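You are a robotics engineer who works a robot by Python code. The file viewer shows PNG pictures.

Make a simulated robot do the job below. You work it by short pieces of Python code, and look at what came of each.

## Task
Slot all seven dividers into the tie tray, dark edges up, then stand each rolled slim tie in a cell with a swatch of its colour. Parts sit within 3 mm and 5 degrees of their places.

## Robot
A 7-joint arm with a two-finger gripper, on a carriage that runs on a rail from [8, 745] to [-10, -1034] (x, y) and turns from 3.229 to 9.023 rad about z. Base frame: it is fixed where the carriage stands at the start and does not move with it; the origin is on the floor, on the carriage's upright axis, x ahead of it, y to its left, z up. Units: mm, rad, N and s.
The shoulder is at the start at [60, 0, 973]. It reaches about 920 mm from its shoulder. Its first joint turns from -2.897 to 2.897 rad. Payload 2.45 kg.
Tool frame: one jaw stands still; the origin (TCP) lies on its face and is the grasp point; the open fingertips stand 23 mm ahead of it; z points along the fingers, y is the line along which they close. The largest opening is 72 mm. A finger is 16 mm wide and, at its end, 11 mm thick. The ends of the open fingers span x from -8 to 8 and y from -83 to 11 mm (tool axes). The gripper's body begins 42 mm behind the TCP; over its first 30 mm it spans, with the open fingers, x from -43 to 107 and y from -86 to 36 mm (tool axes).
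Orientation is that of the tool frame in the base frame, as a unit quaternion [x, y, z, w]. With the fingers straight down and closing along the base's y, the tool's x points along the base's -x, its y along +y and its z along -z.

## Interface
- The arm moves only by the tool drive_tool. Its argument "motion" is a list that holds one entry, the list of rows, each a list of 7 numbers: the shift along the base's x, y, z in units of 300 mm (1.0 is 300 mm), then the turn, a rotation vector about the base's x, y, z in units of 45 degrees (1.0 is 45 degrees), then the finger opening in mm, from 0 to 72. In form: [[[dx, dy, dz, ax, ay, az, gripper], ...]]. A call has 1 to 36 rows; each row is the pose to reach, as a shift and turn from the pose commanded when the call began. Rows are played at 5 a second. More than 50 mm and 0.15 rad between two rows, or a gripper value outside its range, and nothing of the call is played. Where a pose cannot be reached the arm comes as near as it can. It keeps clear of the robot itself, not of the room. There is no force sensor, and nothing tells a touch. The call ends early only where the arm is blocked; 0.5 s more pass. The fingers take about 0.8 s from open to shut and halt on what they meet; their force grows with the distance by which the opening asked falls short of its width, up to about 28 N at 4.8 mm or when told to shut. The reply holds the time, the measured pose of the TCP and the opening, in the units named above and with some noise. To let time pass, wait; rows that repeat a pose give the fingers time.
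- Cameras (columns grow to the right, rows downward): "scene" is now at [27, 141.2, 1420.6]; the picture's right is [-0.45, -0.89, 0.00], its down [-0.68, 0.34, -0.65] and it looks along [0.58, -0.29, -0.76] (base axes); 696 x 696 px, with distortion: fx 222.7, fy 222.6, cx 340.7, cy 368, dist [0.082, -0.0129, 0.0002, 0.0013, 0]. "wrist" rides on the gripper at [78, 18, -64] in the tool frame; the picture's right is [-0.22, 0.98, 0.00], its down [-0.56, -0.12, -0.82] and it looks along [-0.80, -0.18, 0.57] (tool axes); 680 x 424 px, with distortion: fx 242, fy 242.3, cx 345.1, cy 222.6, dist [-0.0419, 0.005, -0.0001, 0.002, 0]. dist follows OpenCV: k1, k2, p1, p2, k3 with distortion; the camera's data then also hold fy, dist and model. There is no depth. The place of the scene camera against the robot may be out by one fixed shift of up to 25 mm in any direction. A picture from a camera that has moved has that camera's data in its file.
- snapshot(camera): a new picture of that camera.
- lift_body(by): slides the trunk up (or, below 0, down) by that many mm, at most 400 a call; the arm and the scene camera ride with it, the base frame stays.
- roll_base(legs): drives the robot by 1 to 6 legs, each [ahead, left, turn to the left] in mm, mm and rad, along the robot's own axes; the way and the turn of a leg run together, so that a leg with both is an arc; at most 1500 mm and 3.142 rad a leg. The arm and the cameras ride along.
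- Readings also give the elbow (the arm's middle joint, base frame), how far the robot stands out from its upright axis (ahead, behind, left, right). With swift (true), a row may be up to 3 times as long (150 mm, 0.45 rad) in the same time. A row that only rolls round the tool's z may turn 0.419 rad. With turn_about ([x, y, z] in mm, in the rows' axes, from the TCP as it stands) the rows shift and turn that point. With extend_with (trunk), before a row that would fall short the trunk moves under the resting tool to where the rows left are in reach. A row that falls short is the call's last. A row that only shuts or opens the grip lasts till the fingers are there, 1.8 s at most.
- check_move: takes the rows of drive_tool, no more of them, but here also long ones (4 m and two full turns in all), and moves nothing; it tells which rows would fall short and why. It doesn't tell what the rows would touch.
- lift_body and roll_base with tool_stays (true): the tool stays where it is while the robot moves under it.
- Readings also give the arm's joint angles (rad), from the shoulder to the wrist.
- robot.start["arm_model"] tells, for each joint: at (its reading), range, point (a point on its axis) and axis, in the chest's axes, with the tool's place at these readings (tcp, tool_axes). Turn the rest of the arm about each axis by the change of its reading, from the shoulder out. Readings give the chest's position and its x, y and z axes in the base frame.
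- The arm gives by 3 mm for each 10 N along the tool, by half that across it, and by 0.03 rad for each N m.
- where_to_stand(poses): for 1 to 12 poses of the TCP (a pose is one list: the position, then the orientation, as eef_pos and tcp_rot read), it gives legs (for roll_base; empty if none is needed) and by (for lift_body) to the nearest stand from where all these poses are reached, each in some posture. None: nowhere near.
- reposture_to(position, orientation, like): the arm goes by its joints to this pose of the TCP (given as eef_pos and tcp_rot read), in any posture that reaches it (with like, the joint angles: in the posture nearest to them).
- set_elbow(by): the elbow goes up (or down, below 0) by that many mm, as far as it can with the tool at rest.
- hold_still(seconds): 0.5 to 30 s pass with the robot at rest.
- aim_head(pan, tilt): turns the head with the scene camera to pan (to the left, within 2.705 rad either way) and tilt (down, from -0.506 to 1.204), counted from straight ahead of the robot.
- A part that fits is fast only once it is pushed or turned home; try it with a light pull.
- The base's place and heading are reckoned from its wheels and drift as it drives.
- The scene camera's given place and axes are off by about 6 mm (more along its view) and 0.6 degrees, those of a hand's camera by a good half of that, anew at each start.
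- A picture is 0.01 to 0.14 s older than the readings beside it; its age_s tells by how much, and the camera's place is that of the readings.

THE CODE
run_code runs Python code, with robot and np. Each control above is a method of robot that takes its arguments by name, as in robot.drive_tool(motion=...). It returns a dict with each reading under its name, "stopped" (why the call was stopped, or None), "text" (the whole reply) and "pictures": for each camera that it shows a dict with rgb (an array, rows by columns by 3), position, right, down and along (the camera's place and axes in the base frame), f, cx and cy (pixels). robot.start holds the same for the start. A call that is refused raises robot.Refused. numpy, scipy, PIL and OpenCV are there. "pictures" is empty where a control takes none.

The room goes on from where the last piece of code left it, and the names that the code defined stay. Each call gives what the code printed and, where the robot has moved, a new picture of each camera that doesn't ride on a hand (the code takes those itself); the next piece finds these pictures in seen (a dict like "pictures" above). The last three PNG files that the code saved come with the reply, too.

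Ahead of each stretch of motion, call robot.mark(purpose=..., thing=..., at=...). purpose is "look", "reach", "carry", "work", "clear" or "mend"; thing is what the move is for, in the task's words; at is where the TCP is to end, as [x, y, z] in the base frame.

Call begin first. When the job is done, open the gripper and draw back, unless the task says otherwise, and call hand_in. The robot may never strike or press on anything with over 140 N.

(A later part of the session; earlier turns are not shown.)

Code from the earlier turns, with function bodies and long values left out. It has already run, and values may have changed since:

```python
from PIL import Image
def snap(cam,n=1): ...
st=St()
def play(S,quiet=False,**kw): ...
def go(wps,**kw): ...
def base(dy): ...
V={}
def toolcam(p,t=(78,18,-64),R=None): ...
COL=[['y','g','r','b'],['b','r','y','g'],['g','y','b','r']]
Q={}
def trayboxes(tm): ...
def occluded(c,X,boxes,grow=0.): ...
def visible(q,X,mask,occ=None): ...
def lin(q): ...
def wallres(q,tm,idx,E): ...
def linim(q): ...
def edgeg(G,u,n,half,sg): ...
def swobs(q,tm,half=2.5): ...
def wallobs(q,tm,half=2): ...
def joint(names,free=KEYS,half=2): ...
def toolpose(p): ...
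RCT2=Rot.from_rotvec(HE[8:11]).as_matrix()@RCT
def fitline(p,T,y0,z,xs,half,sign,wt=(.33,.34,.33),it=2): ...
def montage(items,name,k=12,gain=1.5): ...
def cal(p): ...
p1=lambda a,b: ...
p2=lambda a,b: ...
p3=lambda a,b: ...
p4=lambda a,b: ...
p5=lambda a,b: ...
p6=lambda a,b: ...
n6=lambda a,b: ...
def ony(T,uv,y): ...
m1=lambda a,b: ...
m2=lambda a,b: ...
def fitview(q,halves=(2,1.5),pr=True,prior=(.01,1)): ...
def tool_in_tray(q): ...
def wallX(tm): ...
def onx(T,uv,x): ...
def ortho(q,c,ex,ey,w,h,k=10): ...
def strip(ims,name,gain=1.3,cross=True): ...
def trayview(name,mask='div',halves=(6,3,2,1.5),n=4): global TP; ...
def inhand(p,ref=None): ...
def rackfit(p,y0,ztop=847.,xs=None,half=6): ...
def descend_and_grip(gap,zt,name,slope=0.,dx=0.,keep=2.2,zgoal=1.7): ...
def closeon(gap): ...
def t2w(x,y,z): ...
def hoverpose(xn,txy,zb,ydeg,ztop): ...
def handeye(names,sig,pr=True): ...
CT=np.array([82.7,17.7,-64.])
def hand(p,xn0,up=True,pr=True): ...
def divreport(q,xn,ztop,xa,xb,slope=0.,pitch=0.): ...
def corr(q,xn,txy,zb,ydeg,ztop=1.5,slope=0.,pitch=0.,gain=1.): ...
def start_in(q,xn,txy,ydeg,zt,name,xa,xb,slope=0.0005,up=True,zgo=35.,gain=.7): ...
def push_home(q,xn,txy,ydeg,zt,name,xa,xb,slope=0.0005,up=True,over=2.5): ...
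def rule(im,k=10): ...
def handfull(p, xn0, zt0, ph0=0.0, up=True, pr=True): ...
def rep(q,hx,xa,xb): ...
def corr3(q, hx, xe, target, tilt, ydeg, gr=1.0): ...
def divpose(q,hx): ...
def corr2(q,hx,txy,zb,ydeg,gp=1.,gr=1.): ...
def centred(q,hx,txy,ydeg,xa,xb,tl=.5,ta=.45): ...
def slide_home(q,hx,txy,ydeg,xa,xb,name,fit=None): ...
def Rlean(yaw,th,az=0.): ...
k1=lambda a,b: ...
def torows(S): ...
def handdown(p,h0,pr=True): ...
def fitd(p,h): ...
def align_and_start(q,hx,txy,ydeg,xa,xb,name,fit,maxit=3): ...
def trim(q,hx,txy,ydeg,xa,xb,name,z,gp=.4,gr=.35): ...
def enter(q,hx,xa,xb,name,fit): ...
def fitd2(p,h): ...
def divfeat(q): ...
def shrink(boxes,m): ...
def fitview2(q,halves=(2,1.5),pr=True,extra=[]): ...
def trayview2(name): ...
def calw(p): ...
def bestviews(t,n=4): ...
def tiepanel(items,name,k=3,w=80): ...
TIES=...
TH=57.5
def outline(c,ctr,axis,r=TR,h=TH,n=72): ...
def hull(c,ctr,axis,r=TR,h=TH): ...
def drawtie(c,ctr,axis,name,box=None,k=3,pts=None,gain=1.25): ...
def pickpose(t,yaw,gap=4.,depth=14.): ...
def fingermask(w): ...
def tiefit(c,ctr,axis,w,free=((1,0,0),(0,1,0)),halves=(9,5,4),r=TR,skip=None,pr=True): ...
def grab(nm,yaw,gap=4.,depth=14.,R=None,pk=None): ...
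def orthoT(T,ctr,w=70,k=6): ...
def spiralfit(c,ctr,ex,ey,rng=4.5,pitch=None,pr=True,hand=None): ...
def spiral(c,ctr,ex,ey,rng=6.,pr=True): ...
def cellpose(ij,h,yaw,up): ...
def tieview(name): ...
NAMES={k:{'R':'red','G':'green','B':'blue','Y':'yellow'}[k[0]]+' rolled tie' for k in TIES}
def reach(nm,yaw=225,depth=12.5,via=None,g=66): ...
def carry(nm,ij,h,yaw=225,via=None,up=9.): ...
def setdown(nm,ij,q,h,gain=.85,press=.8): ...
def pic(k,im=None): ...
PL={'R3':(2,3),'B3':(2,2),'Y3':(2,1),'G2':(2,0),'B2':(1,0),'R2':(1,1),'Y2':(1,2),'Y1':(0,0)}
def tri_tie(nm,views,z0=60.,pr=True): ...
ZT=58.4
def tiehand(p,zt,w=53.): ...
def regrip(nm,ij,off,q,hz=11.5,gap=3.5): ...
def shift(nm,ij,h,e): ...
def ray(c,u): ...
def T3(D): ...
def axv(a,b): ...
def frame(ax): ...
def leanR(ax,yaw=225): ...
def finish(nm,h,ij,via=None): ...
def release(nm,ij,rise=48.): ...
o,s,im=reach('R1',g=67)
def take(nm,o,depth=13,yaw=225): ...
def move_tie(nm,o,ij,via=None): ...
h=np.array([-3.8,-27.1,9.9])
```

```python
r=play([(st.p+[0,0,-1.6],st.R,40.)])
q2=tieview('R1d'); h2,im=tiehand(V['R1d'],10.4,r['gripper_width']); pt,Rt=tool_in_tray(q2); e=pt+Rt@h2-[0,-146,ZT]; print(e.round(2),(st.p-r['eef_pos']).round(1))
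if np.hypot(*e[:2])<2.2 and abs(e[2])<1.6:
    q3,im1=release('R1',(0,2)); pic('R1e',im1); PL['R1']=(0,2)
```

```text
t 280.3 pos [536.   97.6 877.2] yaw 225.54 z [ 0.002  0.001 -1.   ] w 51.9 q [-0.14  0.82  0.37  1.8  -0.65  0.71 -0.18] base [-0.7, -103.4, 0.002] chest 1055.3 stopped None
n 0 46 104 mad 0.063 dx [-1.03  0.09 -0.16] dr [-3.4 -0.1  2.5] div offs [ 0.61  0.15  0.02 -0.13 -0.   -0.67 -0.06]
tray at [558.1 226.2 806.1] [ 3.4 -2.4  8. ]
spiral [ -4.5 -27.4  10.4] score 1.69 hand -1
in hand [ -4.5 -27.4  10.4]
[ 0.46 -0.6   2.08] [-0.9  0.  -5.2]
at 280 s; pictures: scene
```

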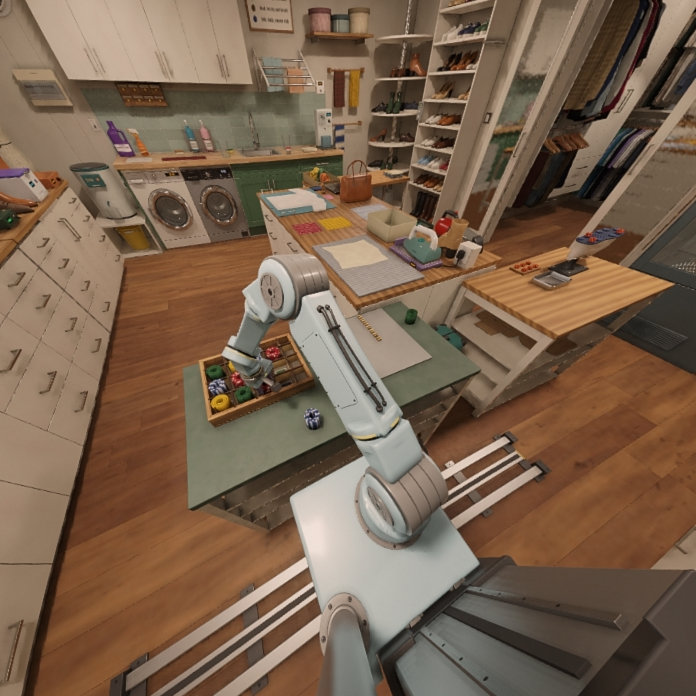

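```python
def tilt_in_hand(k,h):
    T=toolcam(V[k],CT,RCT2); best=[]
    for a in (-6,-4,-2,0,2,4,6):
        for b in (-4,-2,0,2,4):
            z_=np.array([np.tan(np.radians(a)),np.tan(np.radians(b)),1]); z_/=np.linalg.norm(z_); e1=np.cross(z_,[1,0,0]); e1/=np.linalg.norm(e1); e2=np.cross(e1,z_)
            best.append((round(float(spiral(T,h,e1,e2,rng=1.5,pr=False)[1]),2),a,b))
    print(k,sorted(best)[::-1][:4])
for k in('R1b','R1d'): tilt_in_hand(k,np.array([-4.5,-27.4,10.4]))
print(TH, (pt-[0,-146,0]).round(1))
for p_ in [(8,11,23),(-8,11,23),(8,-63,23),(-8,-63,23)]: print(p_,(pt+Rt@np.array(p_,float)-[0,-146,0]).round(1))
for k,n in (('R1b','a'),('R1d','b')):
    drawtie(toolcam(V[k],CT,RCT2),np.array([-4.5,-27.4,10.4]),(0,0,1),'/tmp/%s.png'%n,box=(200,60,420,270),k=4,gain=1.5)
```

```text
R1b [(1.54, 0, 0), (1.48, 2, 0), (1.48, 0, 2), (1.46, -2, 0)]
R1d [(1.69, 0, 0), (1.63, 0, -2), (1.61, -2, 0), (1.59, 2, 0)]
57.5 [-22.1  15.6  71. ]
(8, 11, 23) [-35.6  17.7  48. ]
(-8, 11, 23) [-24.3  29.   48. ]
(8, -63, 23) [ 16.8 -34.6  47.8]
(-8, -63, 23) [ 28.1 -23.3  47.8]
at 280 s; pictures: a.png, b.png
```

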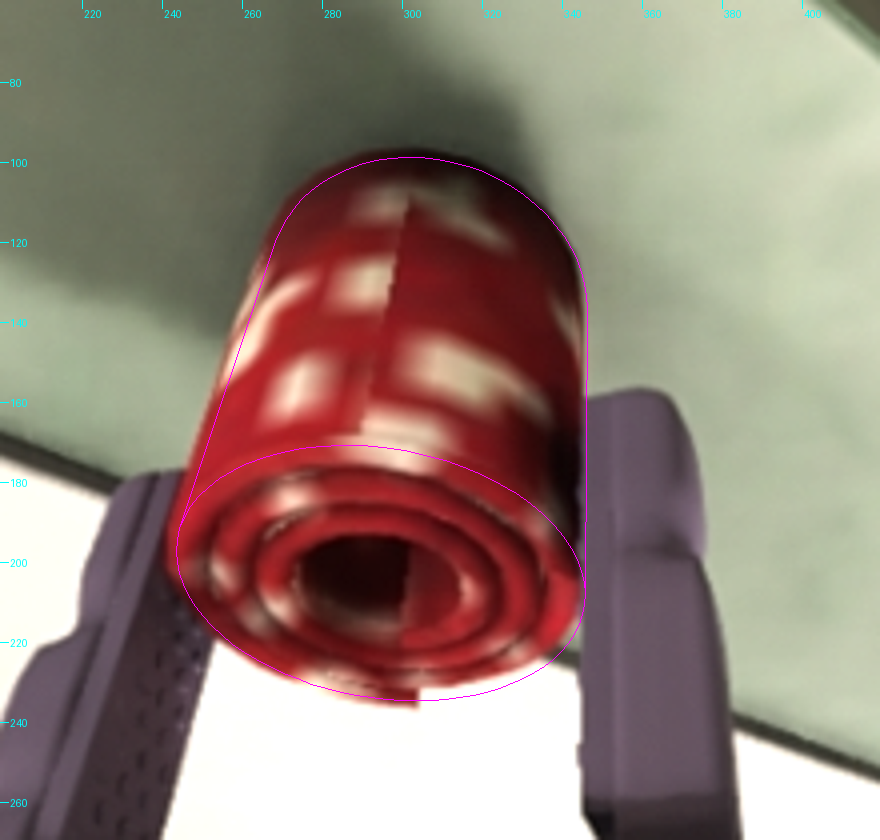

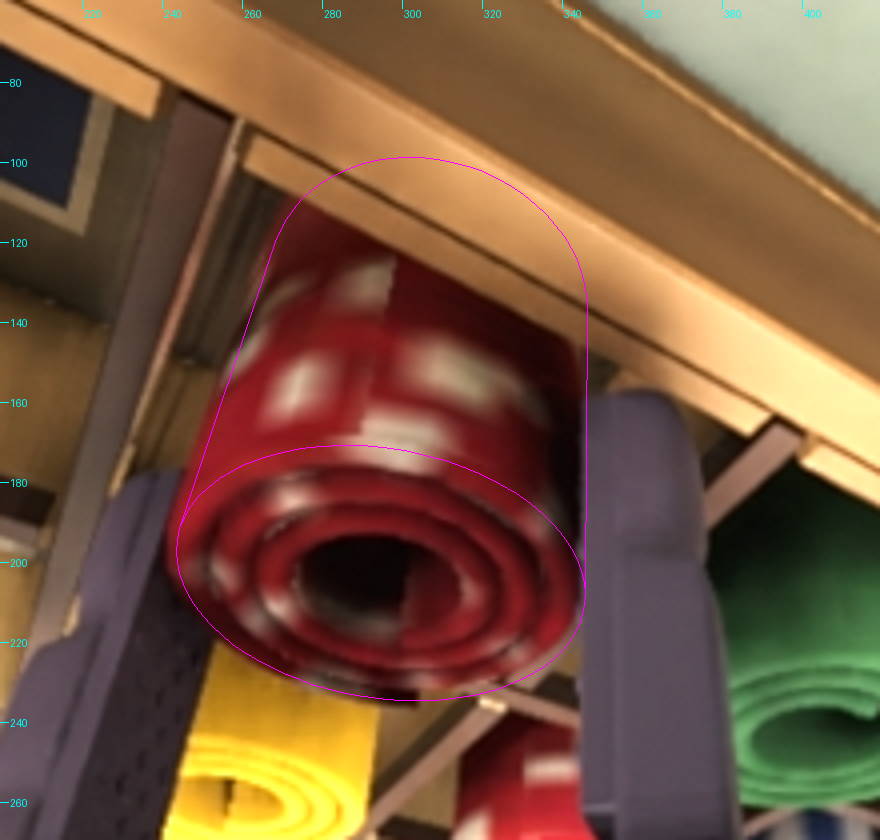

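```python
q3,im1=release('R1',(0,2)); pic('R1e',im1); PL['R1']=(0,2)
```

```text
t 282.7 pos [532.7 100.1 921.1] yaw 225.80 z [ 0.006  0.002 -1.   ] w 66.8 q [-0.12  0.74  0.4   1.8  -0.63  0.79 -0.24] base [-0.7, -103.4, 0.002] chest 1055.2 stopped None
n 6 105 118 mad 0.096 dx [ 0.15 -1.05 -0.74] dr [ 1.3 -1.7  1.7] div offs [ 0.83  0.59  0.   -0.56 -0.66 -0.85  0.13]
tray at [556.9 226.4 805.6] [-2.1 -1.8  7.9]
spiral [   0.  -147.8   58.4] score 1.87 hand -1
standing, from cell centre [ 0.  -1.8]
at 283 s; pictures: scene, a.png, b.png
```

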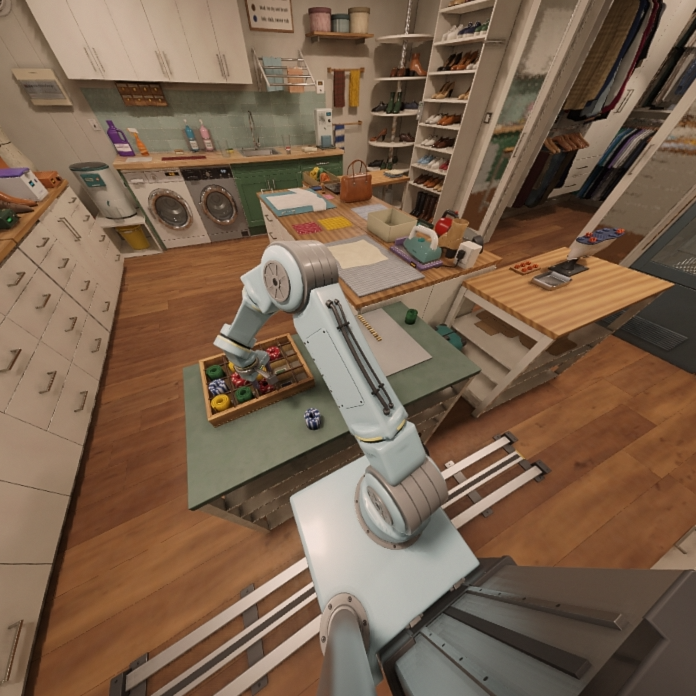

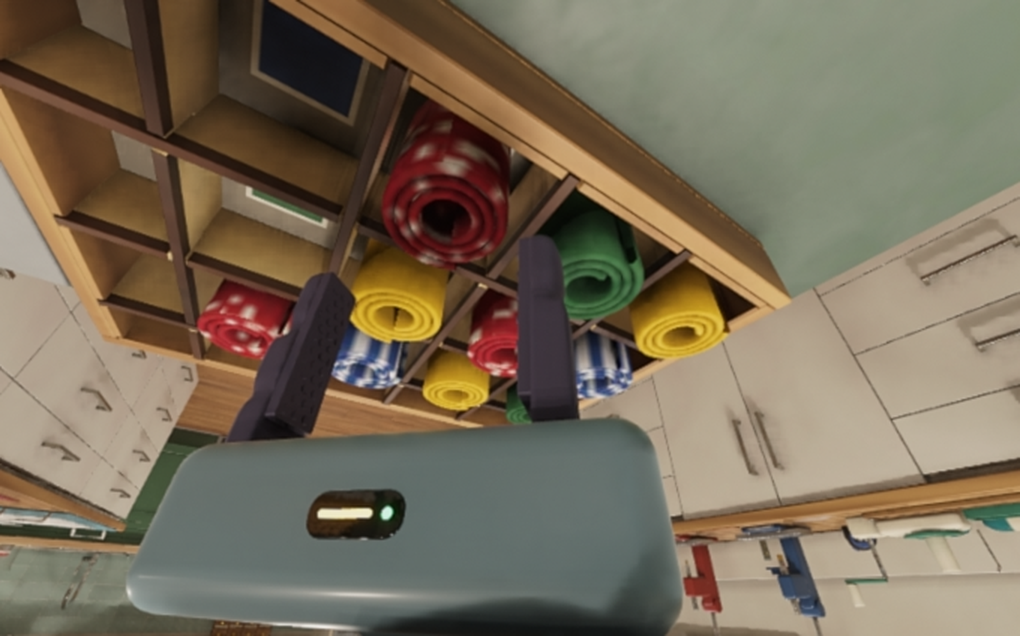

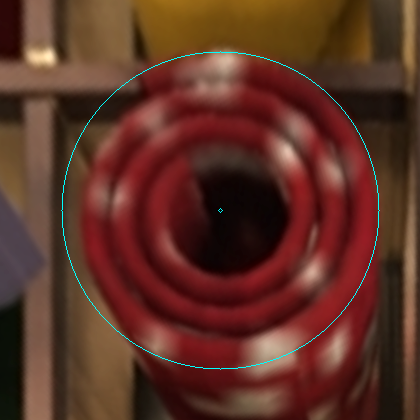

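```python
for k in ['Y2a','Y2b','R2a','R1a','R1b']:
    try: tiefit(calw(V[k]),(668,-664,854.5),(0,0,-1),66,r=25.)
    except Exception as ex_: print(k,ex_)
for k in ['B2a','G1a']:
    tiefit(calw(V[k]),(375.5,-27,854.5),(0,0,-1),66,r=25.)
drawtie(calw(V['Y2a']),np.array([668,-664,854.5]),(0,0,-1),'/tmp/a.png',k=5)
```

```text
tie [ 666.5 -663.5  854.5] moved [-1.5  0.5] n 100 mad 0.25
tie [ 667.3 -663.5  854.5] moved [-0.7  0.5] n 106 mad 0.25
tie [ 665.6 -662.9  854.5] moved [-2.4  1.1] n 81 mad 0.23
tie [ 662.1 -662.   854.5] moved [-5.9  2. ] n 98 mad 0.27
tie [ 667.1 -662.2  854.5] moved [-0.9  1.8] n 102 mad 0.27
tie [374.1 -24.7 854.5] moved [-1.4  2.3] n 104 mad 2.06
tie [369.  -35.  854.5] moved [-6.5 -8. ] n 103 mad 0.94
at 283 s; pictures: a.png
```

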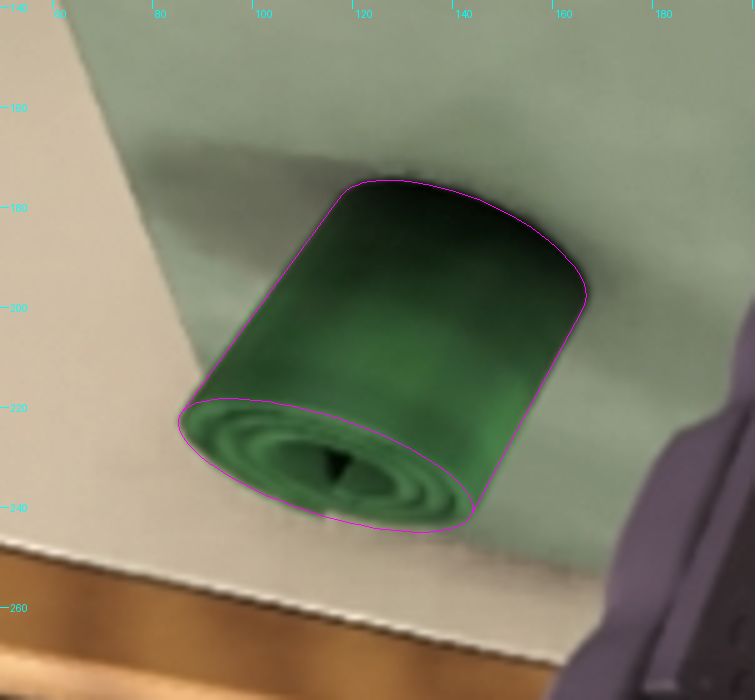

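```python
TIES['G3']=np.array([666.8,-663.,855.]); pk,R=pickpose(TIES['G3'],225,4.5,13)
robot.mark(purpose='reach',thing=NAMES['G3'],at=[float(a) for a in pk])
r=base(-197); print(st.p, st.g)
if not r['stopped']:
    st.g=67.; o,s,im=reach('G3',g=67); pic('G3a',im)
```

```text
t 284.4 pos [531.2 -91.1 920.9] yaw 225.90 z [ 0.005  0.004 -1.   ] w 66.8 q [-0.12  0.74  0.4   1.8  -0.63  0.79 -0.24] base [-2.6, -293.8, 0.003] chest 1054.8 stopped None
[531.2 -91.1 920.9] 67.0
15 rows; every row is in reach
t 288.6 pos [ 644.4 -637.9  905.8] yaw 224.92 z [-0.001 -0.003 -1.   ] w 66.8 q [ 0.68  1.11  0.37  0.98 -0.74  1.3  -1.48] base [-3.2, -297.5, 0.003] chest 1054.8 stopped None
spiral [ 666.5  -661.95  855.  ] score 1.61 hand -1
was [ 666.8 -663.   855. ]
at 289 s; pictures: scene, a.png, b.png
```

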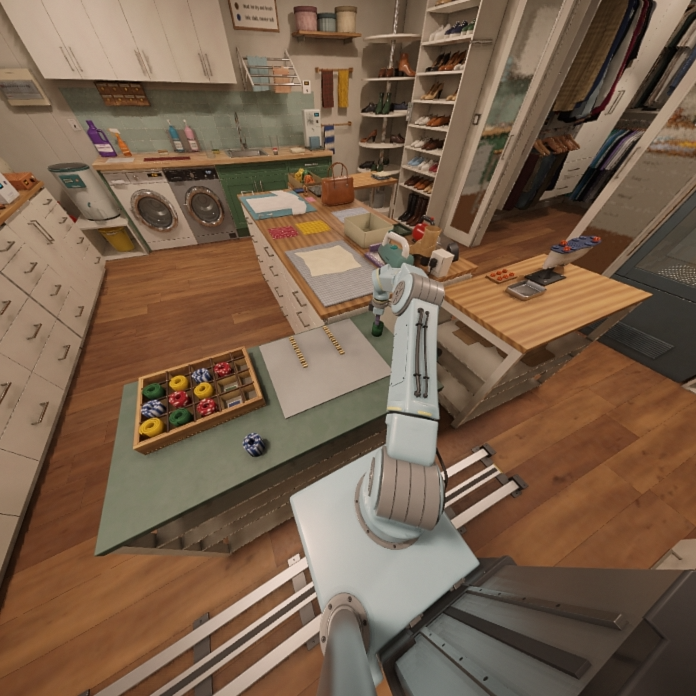

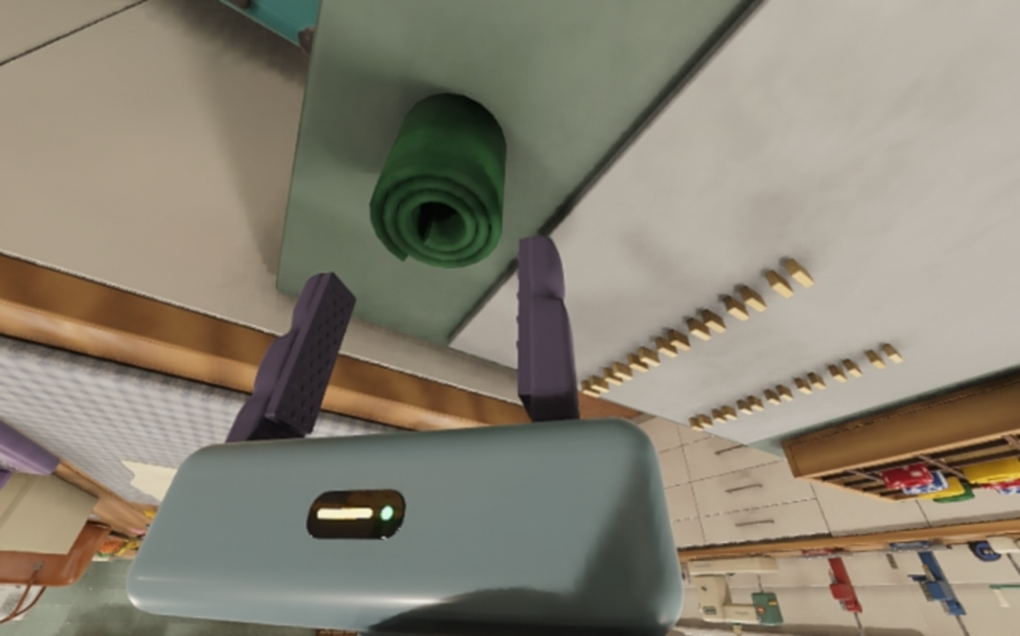

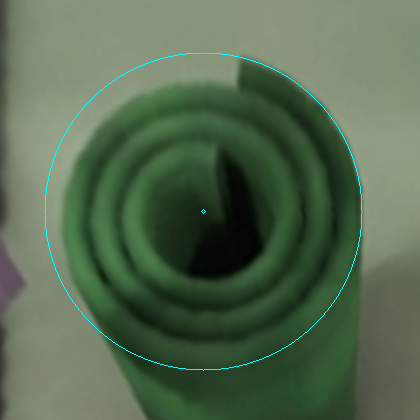

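```python
print('lag',(st.p-st.last['eef_pos']).round(1))
h,im=take('G3',o+[0,-1.2,0]); print('lag',(st.p-st.last['eef_pos']).round(1)); pic('G3b',im)
```

```text
lag [-0.  -2.7  1.7]
t 290.0 pos [ 647.5 -641.6  863. ] yaw 224.92 z [-0.004 -0.002 -1.   ] w 52.9 q [ 0.68  1.19  0.36  0.96 -0.73  1.24 -1.47] base [-3.2, -297.5, 0.003] chest 1054.8 stopped None
spiral [ -1.2  -26.95   8.  ] score 1.58 hand -1
in hand [ -1.79 -27.26   8.51]
zt 8.0
lag [-1.1 -1.5  2. ]
at 290 s; pictures: scene, a.png, b.png
```

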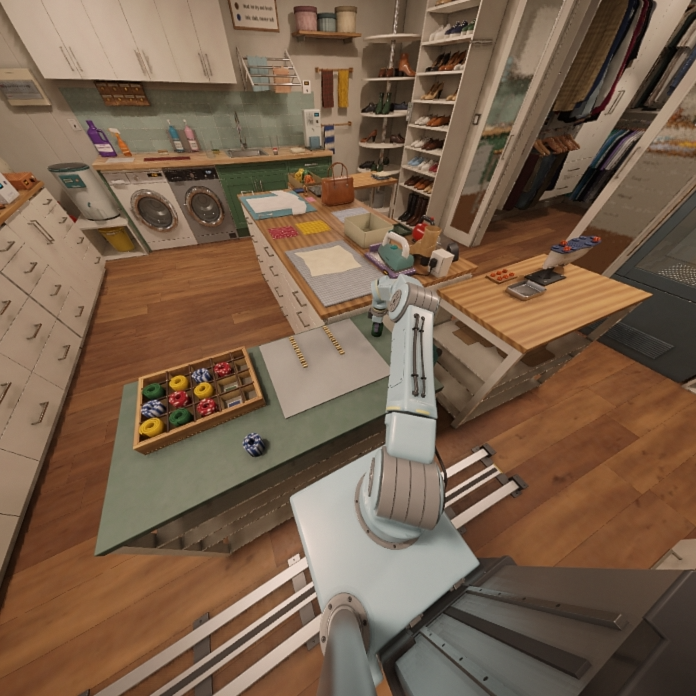

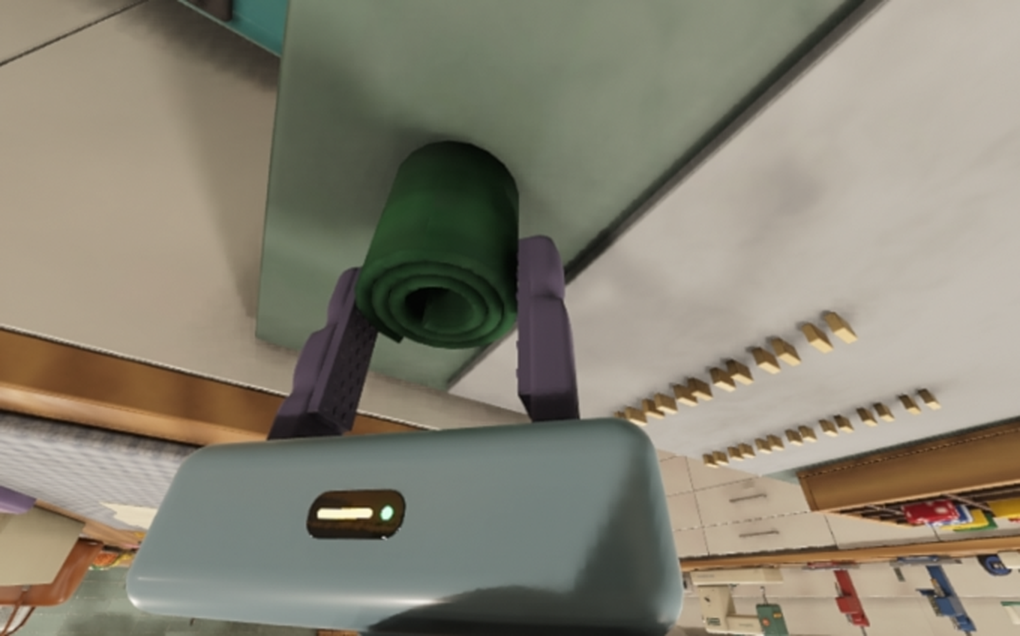

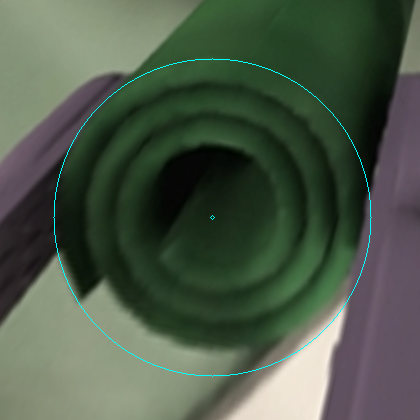

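```python
st.p=st.p-np.array([-.5,-1.7,1.2]); COFF=np.array([0,0,.5])
finish('G3',h,(1,3))
```

```text
23 rows; every row is in reach
t 295.0 pos [609.5  24.2 882. ] yaw 225.54 z [-0.001  0.002 -1.   ] w 52.9 q [-0.32  1.04  0.39  1.25 -0.72  1.09 -0.3 ] base [-3.2, -297.5, 0.003] chest 1053.8 stopped None
n 13 70 86 mad 0.063 dx [-0.04 -0.2  -0.1 ] dr [ 1.6 -0.2 -0.4] div offs [ 0.63  0.45 -0.    0.02 -0.16 -0.01  0.02]
tray at [559.1 226.6 805.5] [-1.2 -1.4  7.4]
spiral [ -1.65 -27.25   8.51] score 1.63 hand -1
in hand [ -1.85 -27.36   8.68]
tie top in tray, from cell centre [-2.37 -3.6   9.2 ] axis [-0.004  0.001 -1.   ]
d [ 1.34  2.31 -9.61]
t 296.0 pos [613.2  26.6 872.7] yaw 225.54 z [ 0.  0. -1.] w 52.9 q [-0.33  1.06  0.39  1.23 -0.72  1.09 -0.3 ] base [-3.2, -297.5, 0.003] chest 1053.8 stopped None
n 13 59 87 mad 0.070 dx [-0.08 -0.28 -0.08] dr [ 2.1 -0.5  0. ] div offs [ 0.64  0.39  0.    0.02 -0.16 -0.08 -0.01]
tray at [558.2 226.3 804.4] [-2.3 -1.2  6.7]
spiral [ -1.8  -27.4    8.68] score 1.62 hand -1
in hand [ -1.8  -27.4    8.68]
set: from cell centre [-0.72 -0.45  0.5 ] axis [-0.004  0.001 -1.   ] lag [-0.9  1.7 -0.7]
t 298.4 pos [610.   30.9 920.5] yaw 225.43 z [ 0.004  0.002 -1.   ] w 67.4 q [-0.33  0.99  0.39  1.22 -0.71  1.17 -0.34] base [-3.2, -297.5, 0.003] chest 1053.8 stopped None
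n 7 110 131 mad 0.063 dx [-0.09 -0.22 -0.22] dr [ 1.1 -0.6 -0. ] div offs [ 0.45  0.61 -0.   -0.01  0.35  0.01  0.36]
tray at [557.5 224.8 806.1] [-0.8 -2.1  8.1]
spiral [  72.85 -219.45   58.4 ] score 1.79 hand -1
standing, from cell centre [-0.15 -0.45]
at 298 s; pictures: scene, a.png, b.png
```

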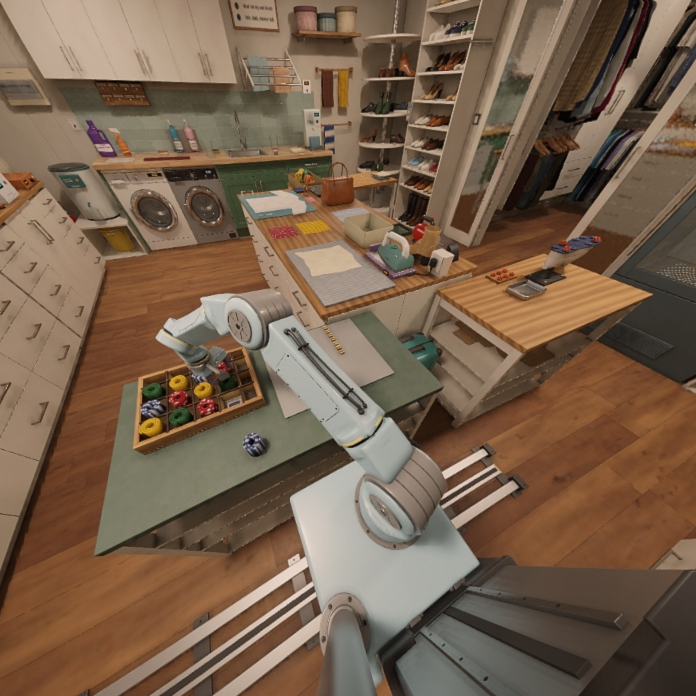

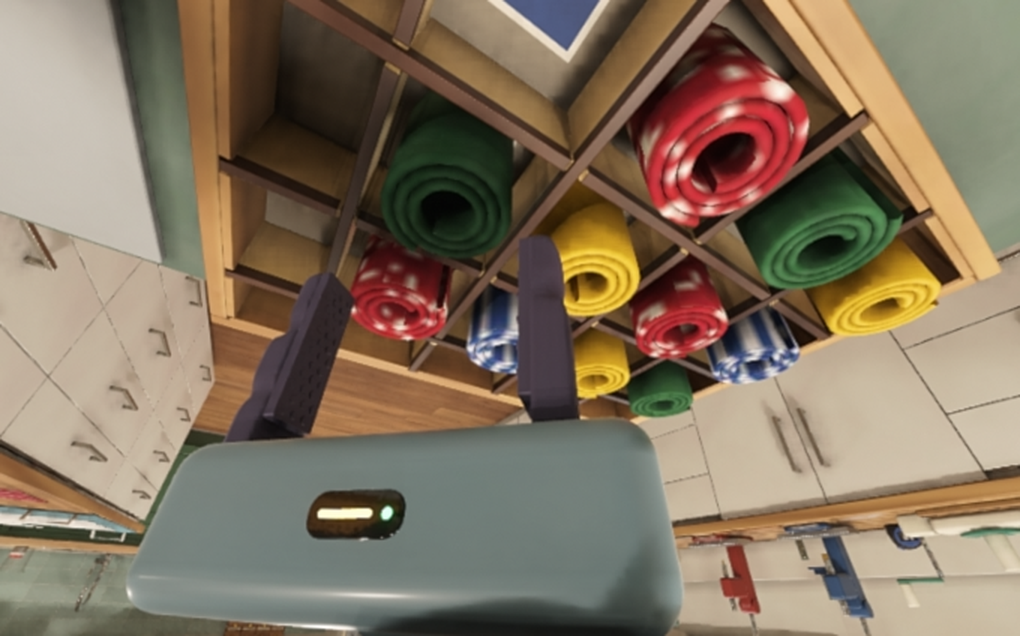

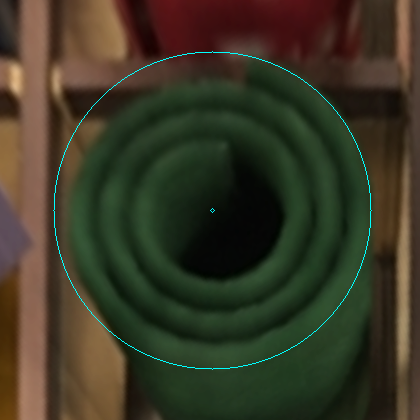

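```python
TIES['B1']=np.array([375.,-27.,855.])
o,s,im=reach('B1',g=67); pic('B1a',im); print('lag',(st.p-st.last['eef_pos']).round(1))
```

```text
9 rows; every row is in reach
t 300.7 pos [353.1  -5.9 907.1] yaw 225.03 z [ 0.002  0.005 -1.   ] w 67.4 q [-0.48  0.61  0.36  2.17 -0.63  0.51  0.33] base [-3.2, -297.5, 0.003] chest 1054.4 stopped None
spiral [371.7  -26.85 855.  ] score 1.68 hand -1
was [375. -27. 855.]
lag [-0.5  1.3  0.4]
at 301 s; pictures: scene, a.png, b.png
```

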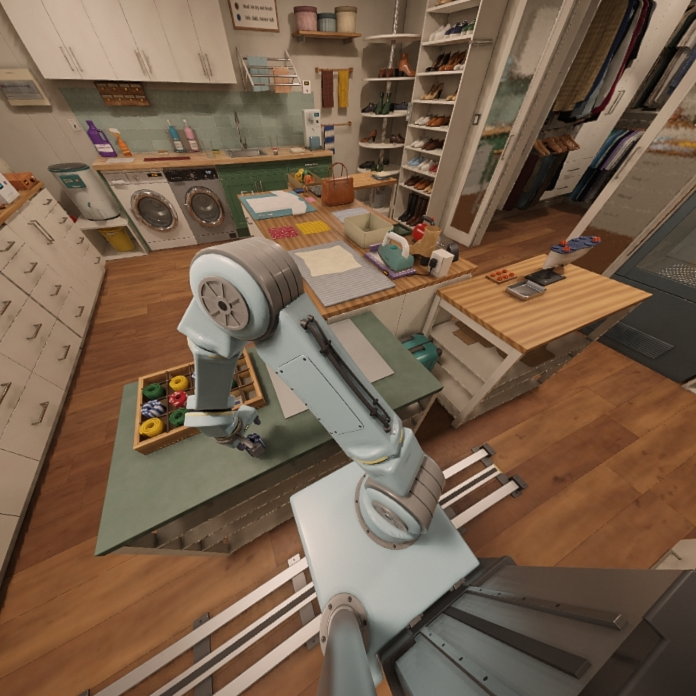

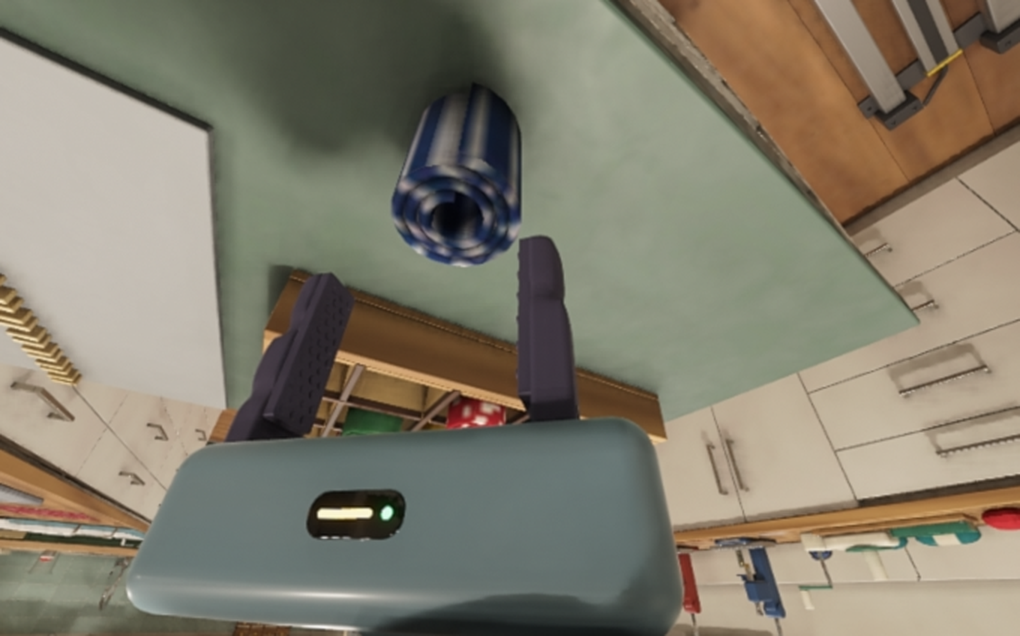

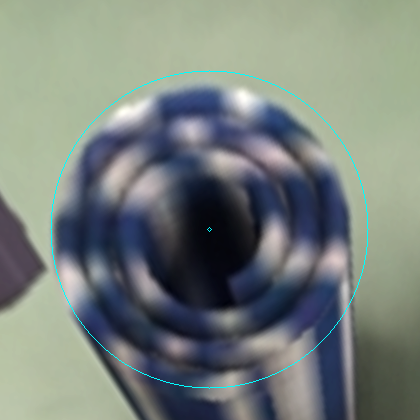

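```python
COFF=np.array([.5,1.2,.5])
move_tie('B1',o+[0,.6,.5],(0,3))
```

```text
t 302.2 pos [351.2  -8.6 867.5] yaw 225.13 z [ 0.002  0.001 -1.   ] w 52.8 q [-0.55  0.69  0.28  2.18 -0.66  0.38  0.42] base [-3.2, -297.5, 0.003] chest 1054.4 stopped None
spiral [ -3.  -27.4  12. ] score 1.60 hand -1
in hand [ -3.  -27.4  12. ]
zt 12.0
check grip
at 302 s; pictures: scene, a.png, b.png
```

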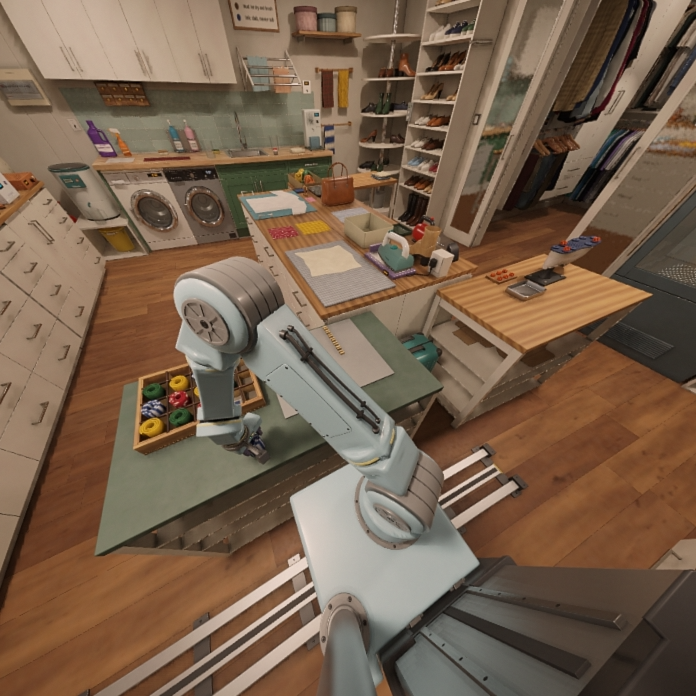

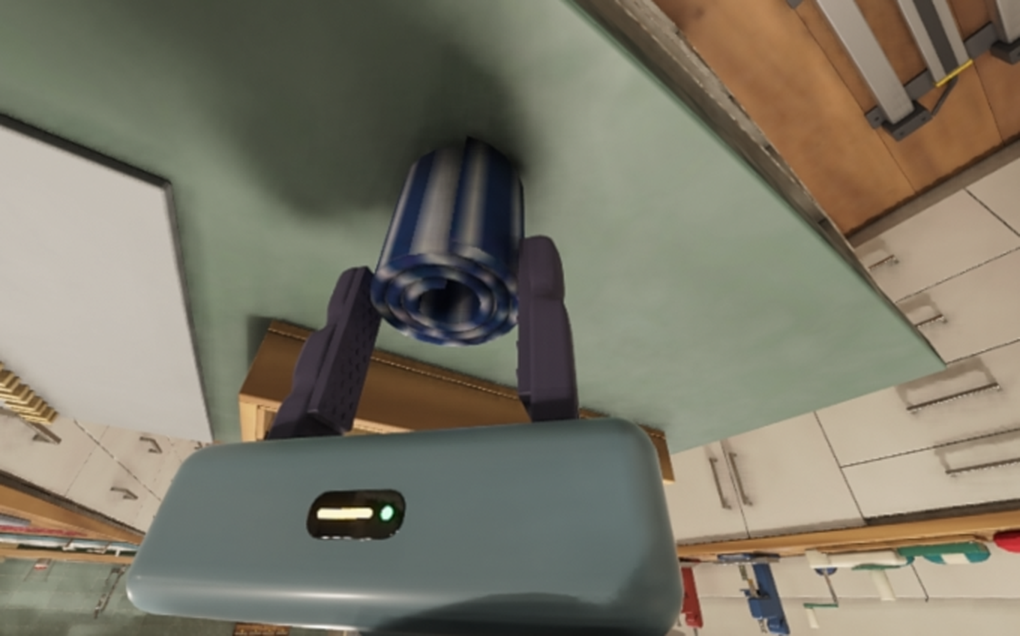

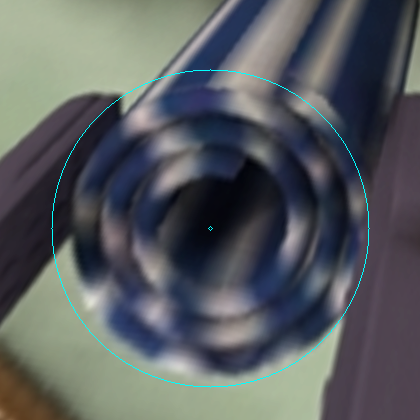

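```python
h=np.array([-3.,-27.4,12.]); finish('B1',h,(0,3))
```

```text
12 rows; every row is in reach
t 304.9 pos [538.   24.7 885.6] yaw 225.65 z [-0.005  0.002 -1.   ] w 52.7 q [-0.34  0.91  0.39  1.55 -0.68  0.9  -0.11] base [-3.2, -297.5, 0.003] chest 1054.4 stopped None
n 0 101 41 mad 0.057 dx [ 0.11 -0.18 -0.39] dr [-0.1 -0.6  0.2] div offs [ 0.84  0.52  0.01  0.02 -0.03 -0.05  0.04]
tray at [557.6 226.6 805.2] [0.5 1.9 7.1]
spiral [ -3.15 -27.1   12.  ] score 1.83 hand -1
in hand [ -3.55 -27.31  12.36]
tie top in tray, from cell centre [ 0.84 -0.13  8.99] axis [-0.006 -0.    -1.   ]
d [-0.53 -0.29 -9.29]
t 305.9 pos [536.6  24.8 877.1] yaw 225.65 z [-0.003  0.003 -1.   ] w 52.7 q [-0.35  0.92  0.39  1.56 -0.68  0.88 -0.1 ] base [-3.2, -297.5, 0.003] chest 1054.4 stopped None
n 0 100 41 mad 0.060 dx [ 0.16 -0.36 -0.6 ] dr [ 0.5 -1.3  0.4] div offs [ 0.82  0.41  0.    0.02 -0.03 -0.06  0.01]
tray at [556.5 226.3 806.6] [0.4 0.2 7.4]
spiral [ -3.45 -27.25  12.36] score 1.81 hand -1
in hand [ -3.65 -27.36  12.53]
set: from cell centre [-0.72 -0.31 -0.26] axis [-0.005  0.    -1.   ] lag [ 0.4  0.5 -1.3]
t 308.2 pos [536.2  26.9 924. ] yaw 225.54 z [ 0.004  0.002 -1.   ] w 67.3 q [-0.34  0.85  0.41  1.54 -0.67  0.97 -0.15] base [-3.2, -297.5, 0.003] chest 1054.4 stopped None
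n 0 133 50 mad 0.060 dx [-0.02 -0.58 -0.91] dr [ 1.5 -2.   0.6] div offs [ 0.78  0.38  0.02  0.04 -0.06 -0.19  0.02]
tray at [557.6 227.1 805.6] [-2.   0.3  7.6]
spiral [  -0.9  -220.65   58.4 ] score 1.90 hand -1
standing, from cell centre [-0.9  -1.65]
at 308 s; pictures: scene, a.png, b.png
```

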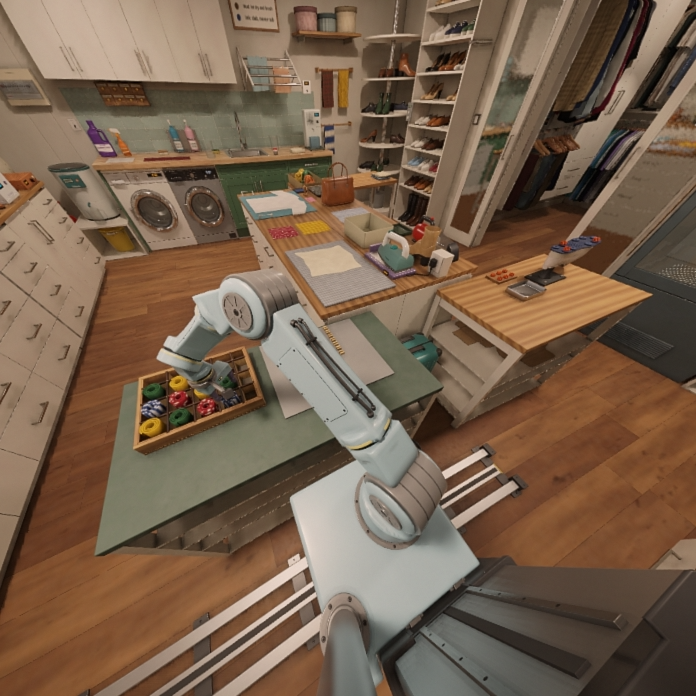

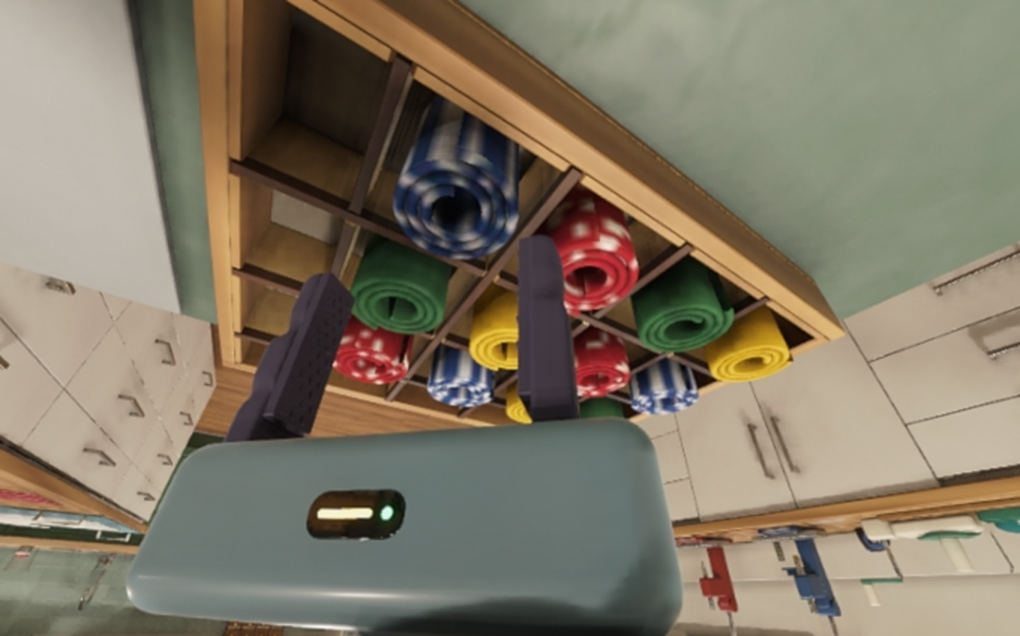

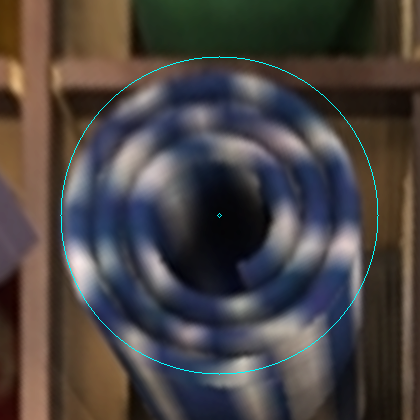

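```python
pe=st.p+[0,0,100]; robot.mark(purpose='clear',thing='tie tray',at=[float(a) for a in pe])
r=go([(pe,st.R,67,40)])
q=tieview('fin'); Image.fromarray(V['fin']['rgb']).resize((1360,848),Image.LANCZOS).save('/tmp/a.png')
im=ortho(q,(90,-125,43),(0,-1,0),(1,0,0),380,320,3); Image.fromarray(im).save('/tmp/b.png')
for nm,ij in PL.items():
    c=np.array([73.*ij[0],-73.*ij[1],ZT]); o,s,_=spiral(q,c,(0,-1,0),(1,0,0),rng=4.5,pr=False); print(nm,ij,COL[ij[0]][ij[1]],(o-c)[:2].round(1),'%.2f'%s)
```

```text
t 309.5 pos [ 534.2   24.4 1026.1] yaw 225.54 z [ 0.004  0.002 -1.   ] w 67.3 q [-0.32  0.71  0.44  1.47 -0.66  1.22 -0.29] base [-3.2, -297.5, 0.003] chest 1054.4 stopped None
n 0 114 66 mad 0.051 dx [ 0.16 -0.99 -0.73] dr [3.  0.3 0.2] div offs [ 0.41  0.23  0.05  0.01 -0.09 -0.15  0.04]
tray at [557.6 225.6 804.1] [-5.9 -0.9  8.6]
R3 (2, 3) r [ 0.4 -0.3] 0.51
B3 (2, 2) b [ 1.7 -0.9] 0.44
Y3 (2, 1) y [ 4.5 -5.2] 0.09
G2 (2, 0) g [2.8 0.3] 0.28
B2 (1, 0) b [0.9 0.3] 0.29
R2 (1, 1) r [2.2 1.5] 0.55
Y2 (1, 2) y [2.  0.8] 0.55
Y1 (0, 0) y [-0.4  0.9] 0.65
G1 (0, 1) g [-0.9 -0.8] 1.19
R1 (0, 2) r [-0.6 -1.2] 1.25
G3 (1, 3) g [-0.8 -0.4] 1.31
B1 (0, 3) b [-1.3 -1.5] 1.53
at 310 s; pictures: scene, a.png, b.png
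```

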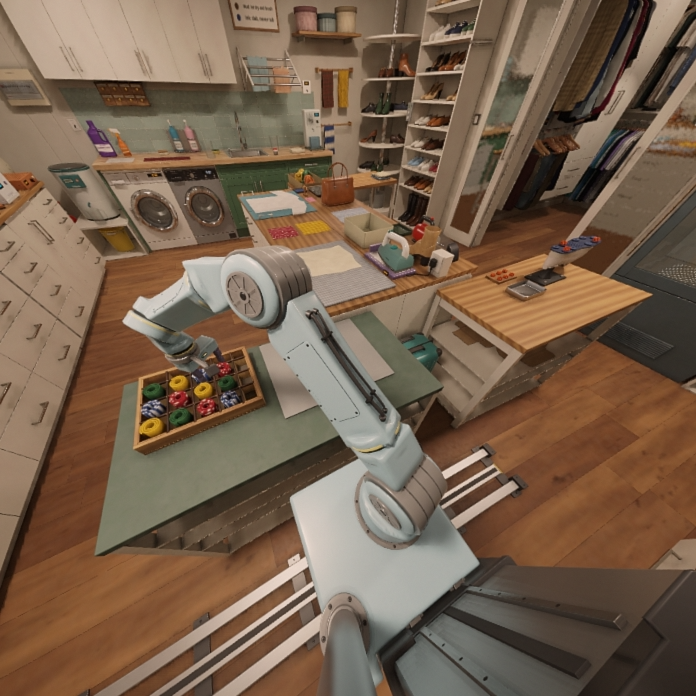

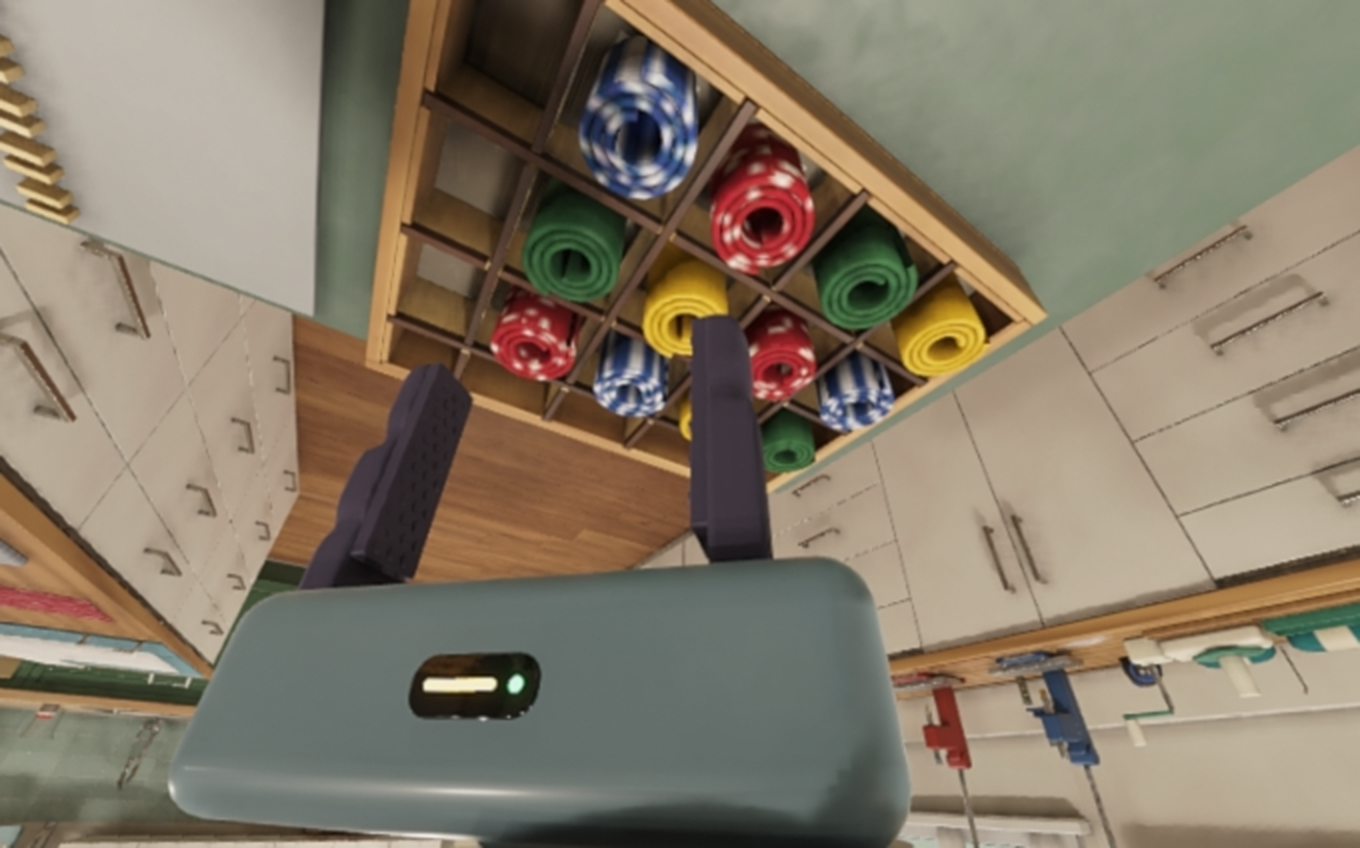

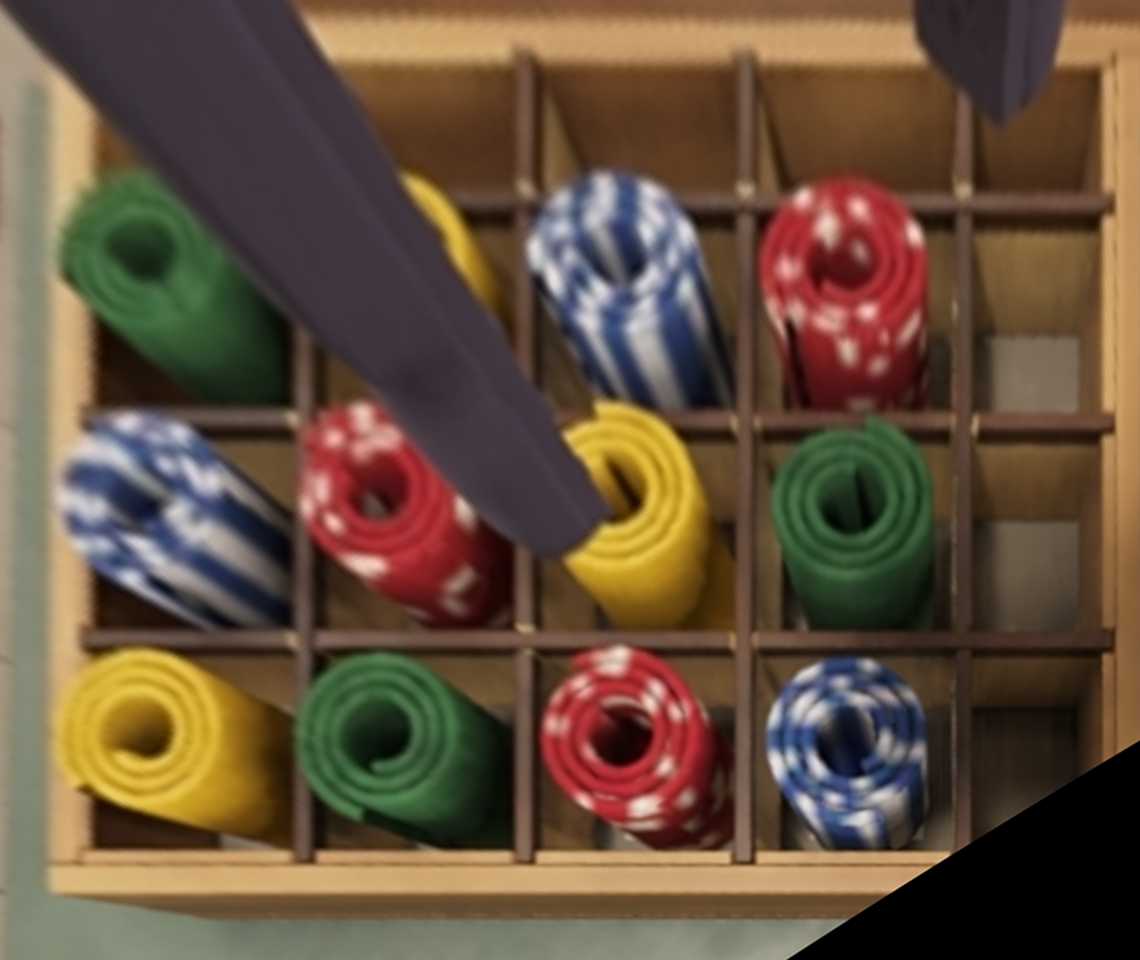

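```python
for v in ['G1e','R1e','G3e']:
    c=np.array([146.,-73,ZT]); o,s,_=spiral(Q[v],c,(0,-1,0),(1,0,0),rng=4.5,pr=False); print('Y3',v,(o-c)[:2].round(1),'%.2f'%s)
p=snap('scene',4); Image.fromarray(p['rgb'][280:570,80:470]).resize((1170,870),Image.LANCZOS).save('/tmp/a.png')
print(st.last['gripper_width'],st.last['eef_pos'])
```

```text
Y3 G1e [ 1.5 -1.8] 0.44
Y3 R1e [ 1.8 -2. ] 0.38
Y3 G3e [ 1.1 -0.8] 0.50
67.3 [534.2, 24.4, 1026.1]
at 310 s; pictures: a.png
```

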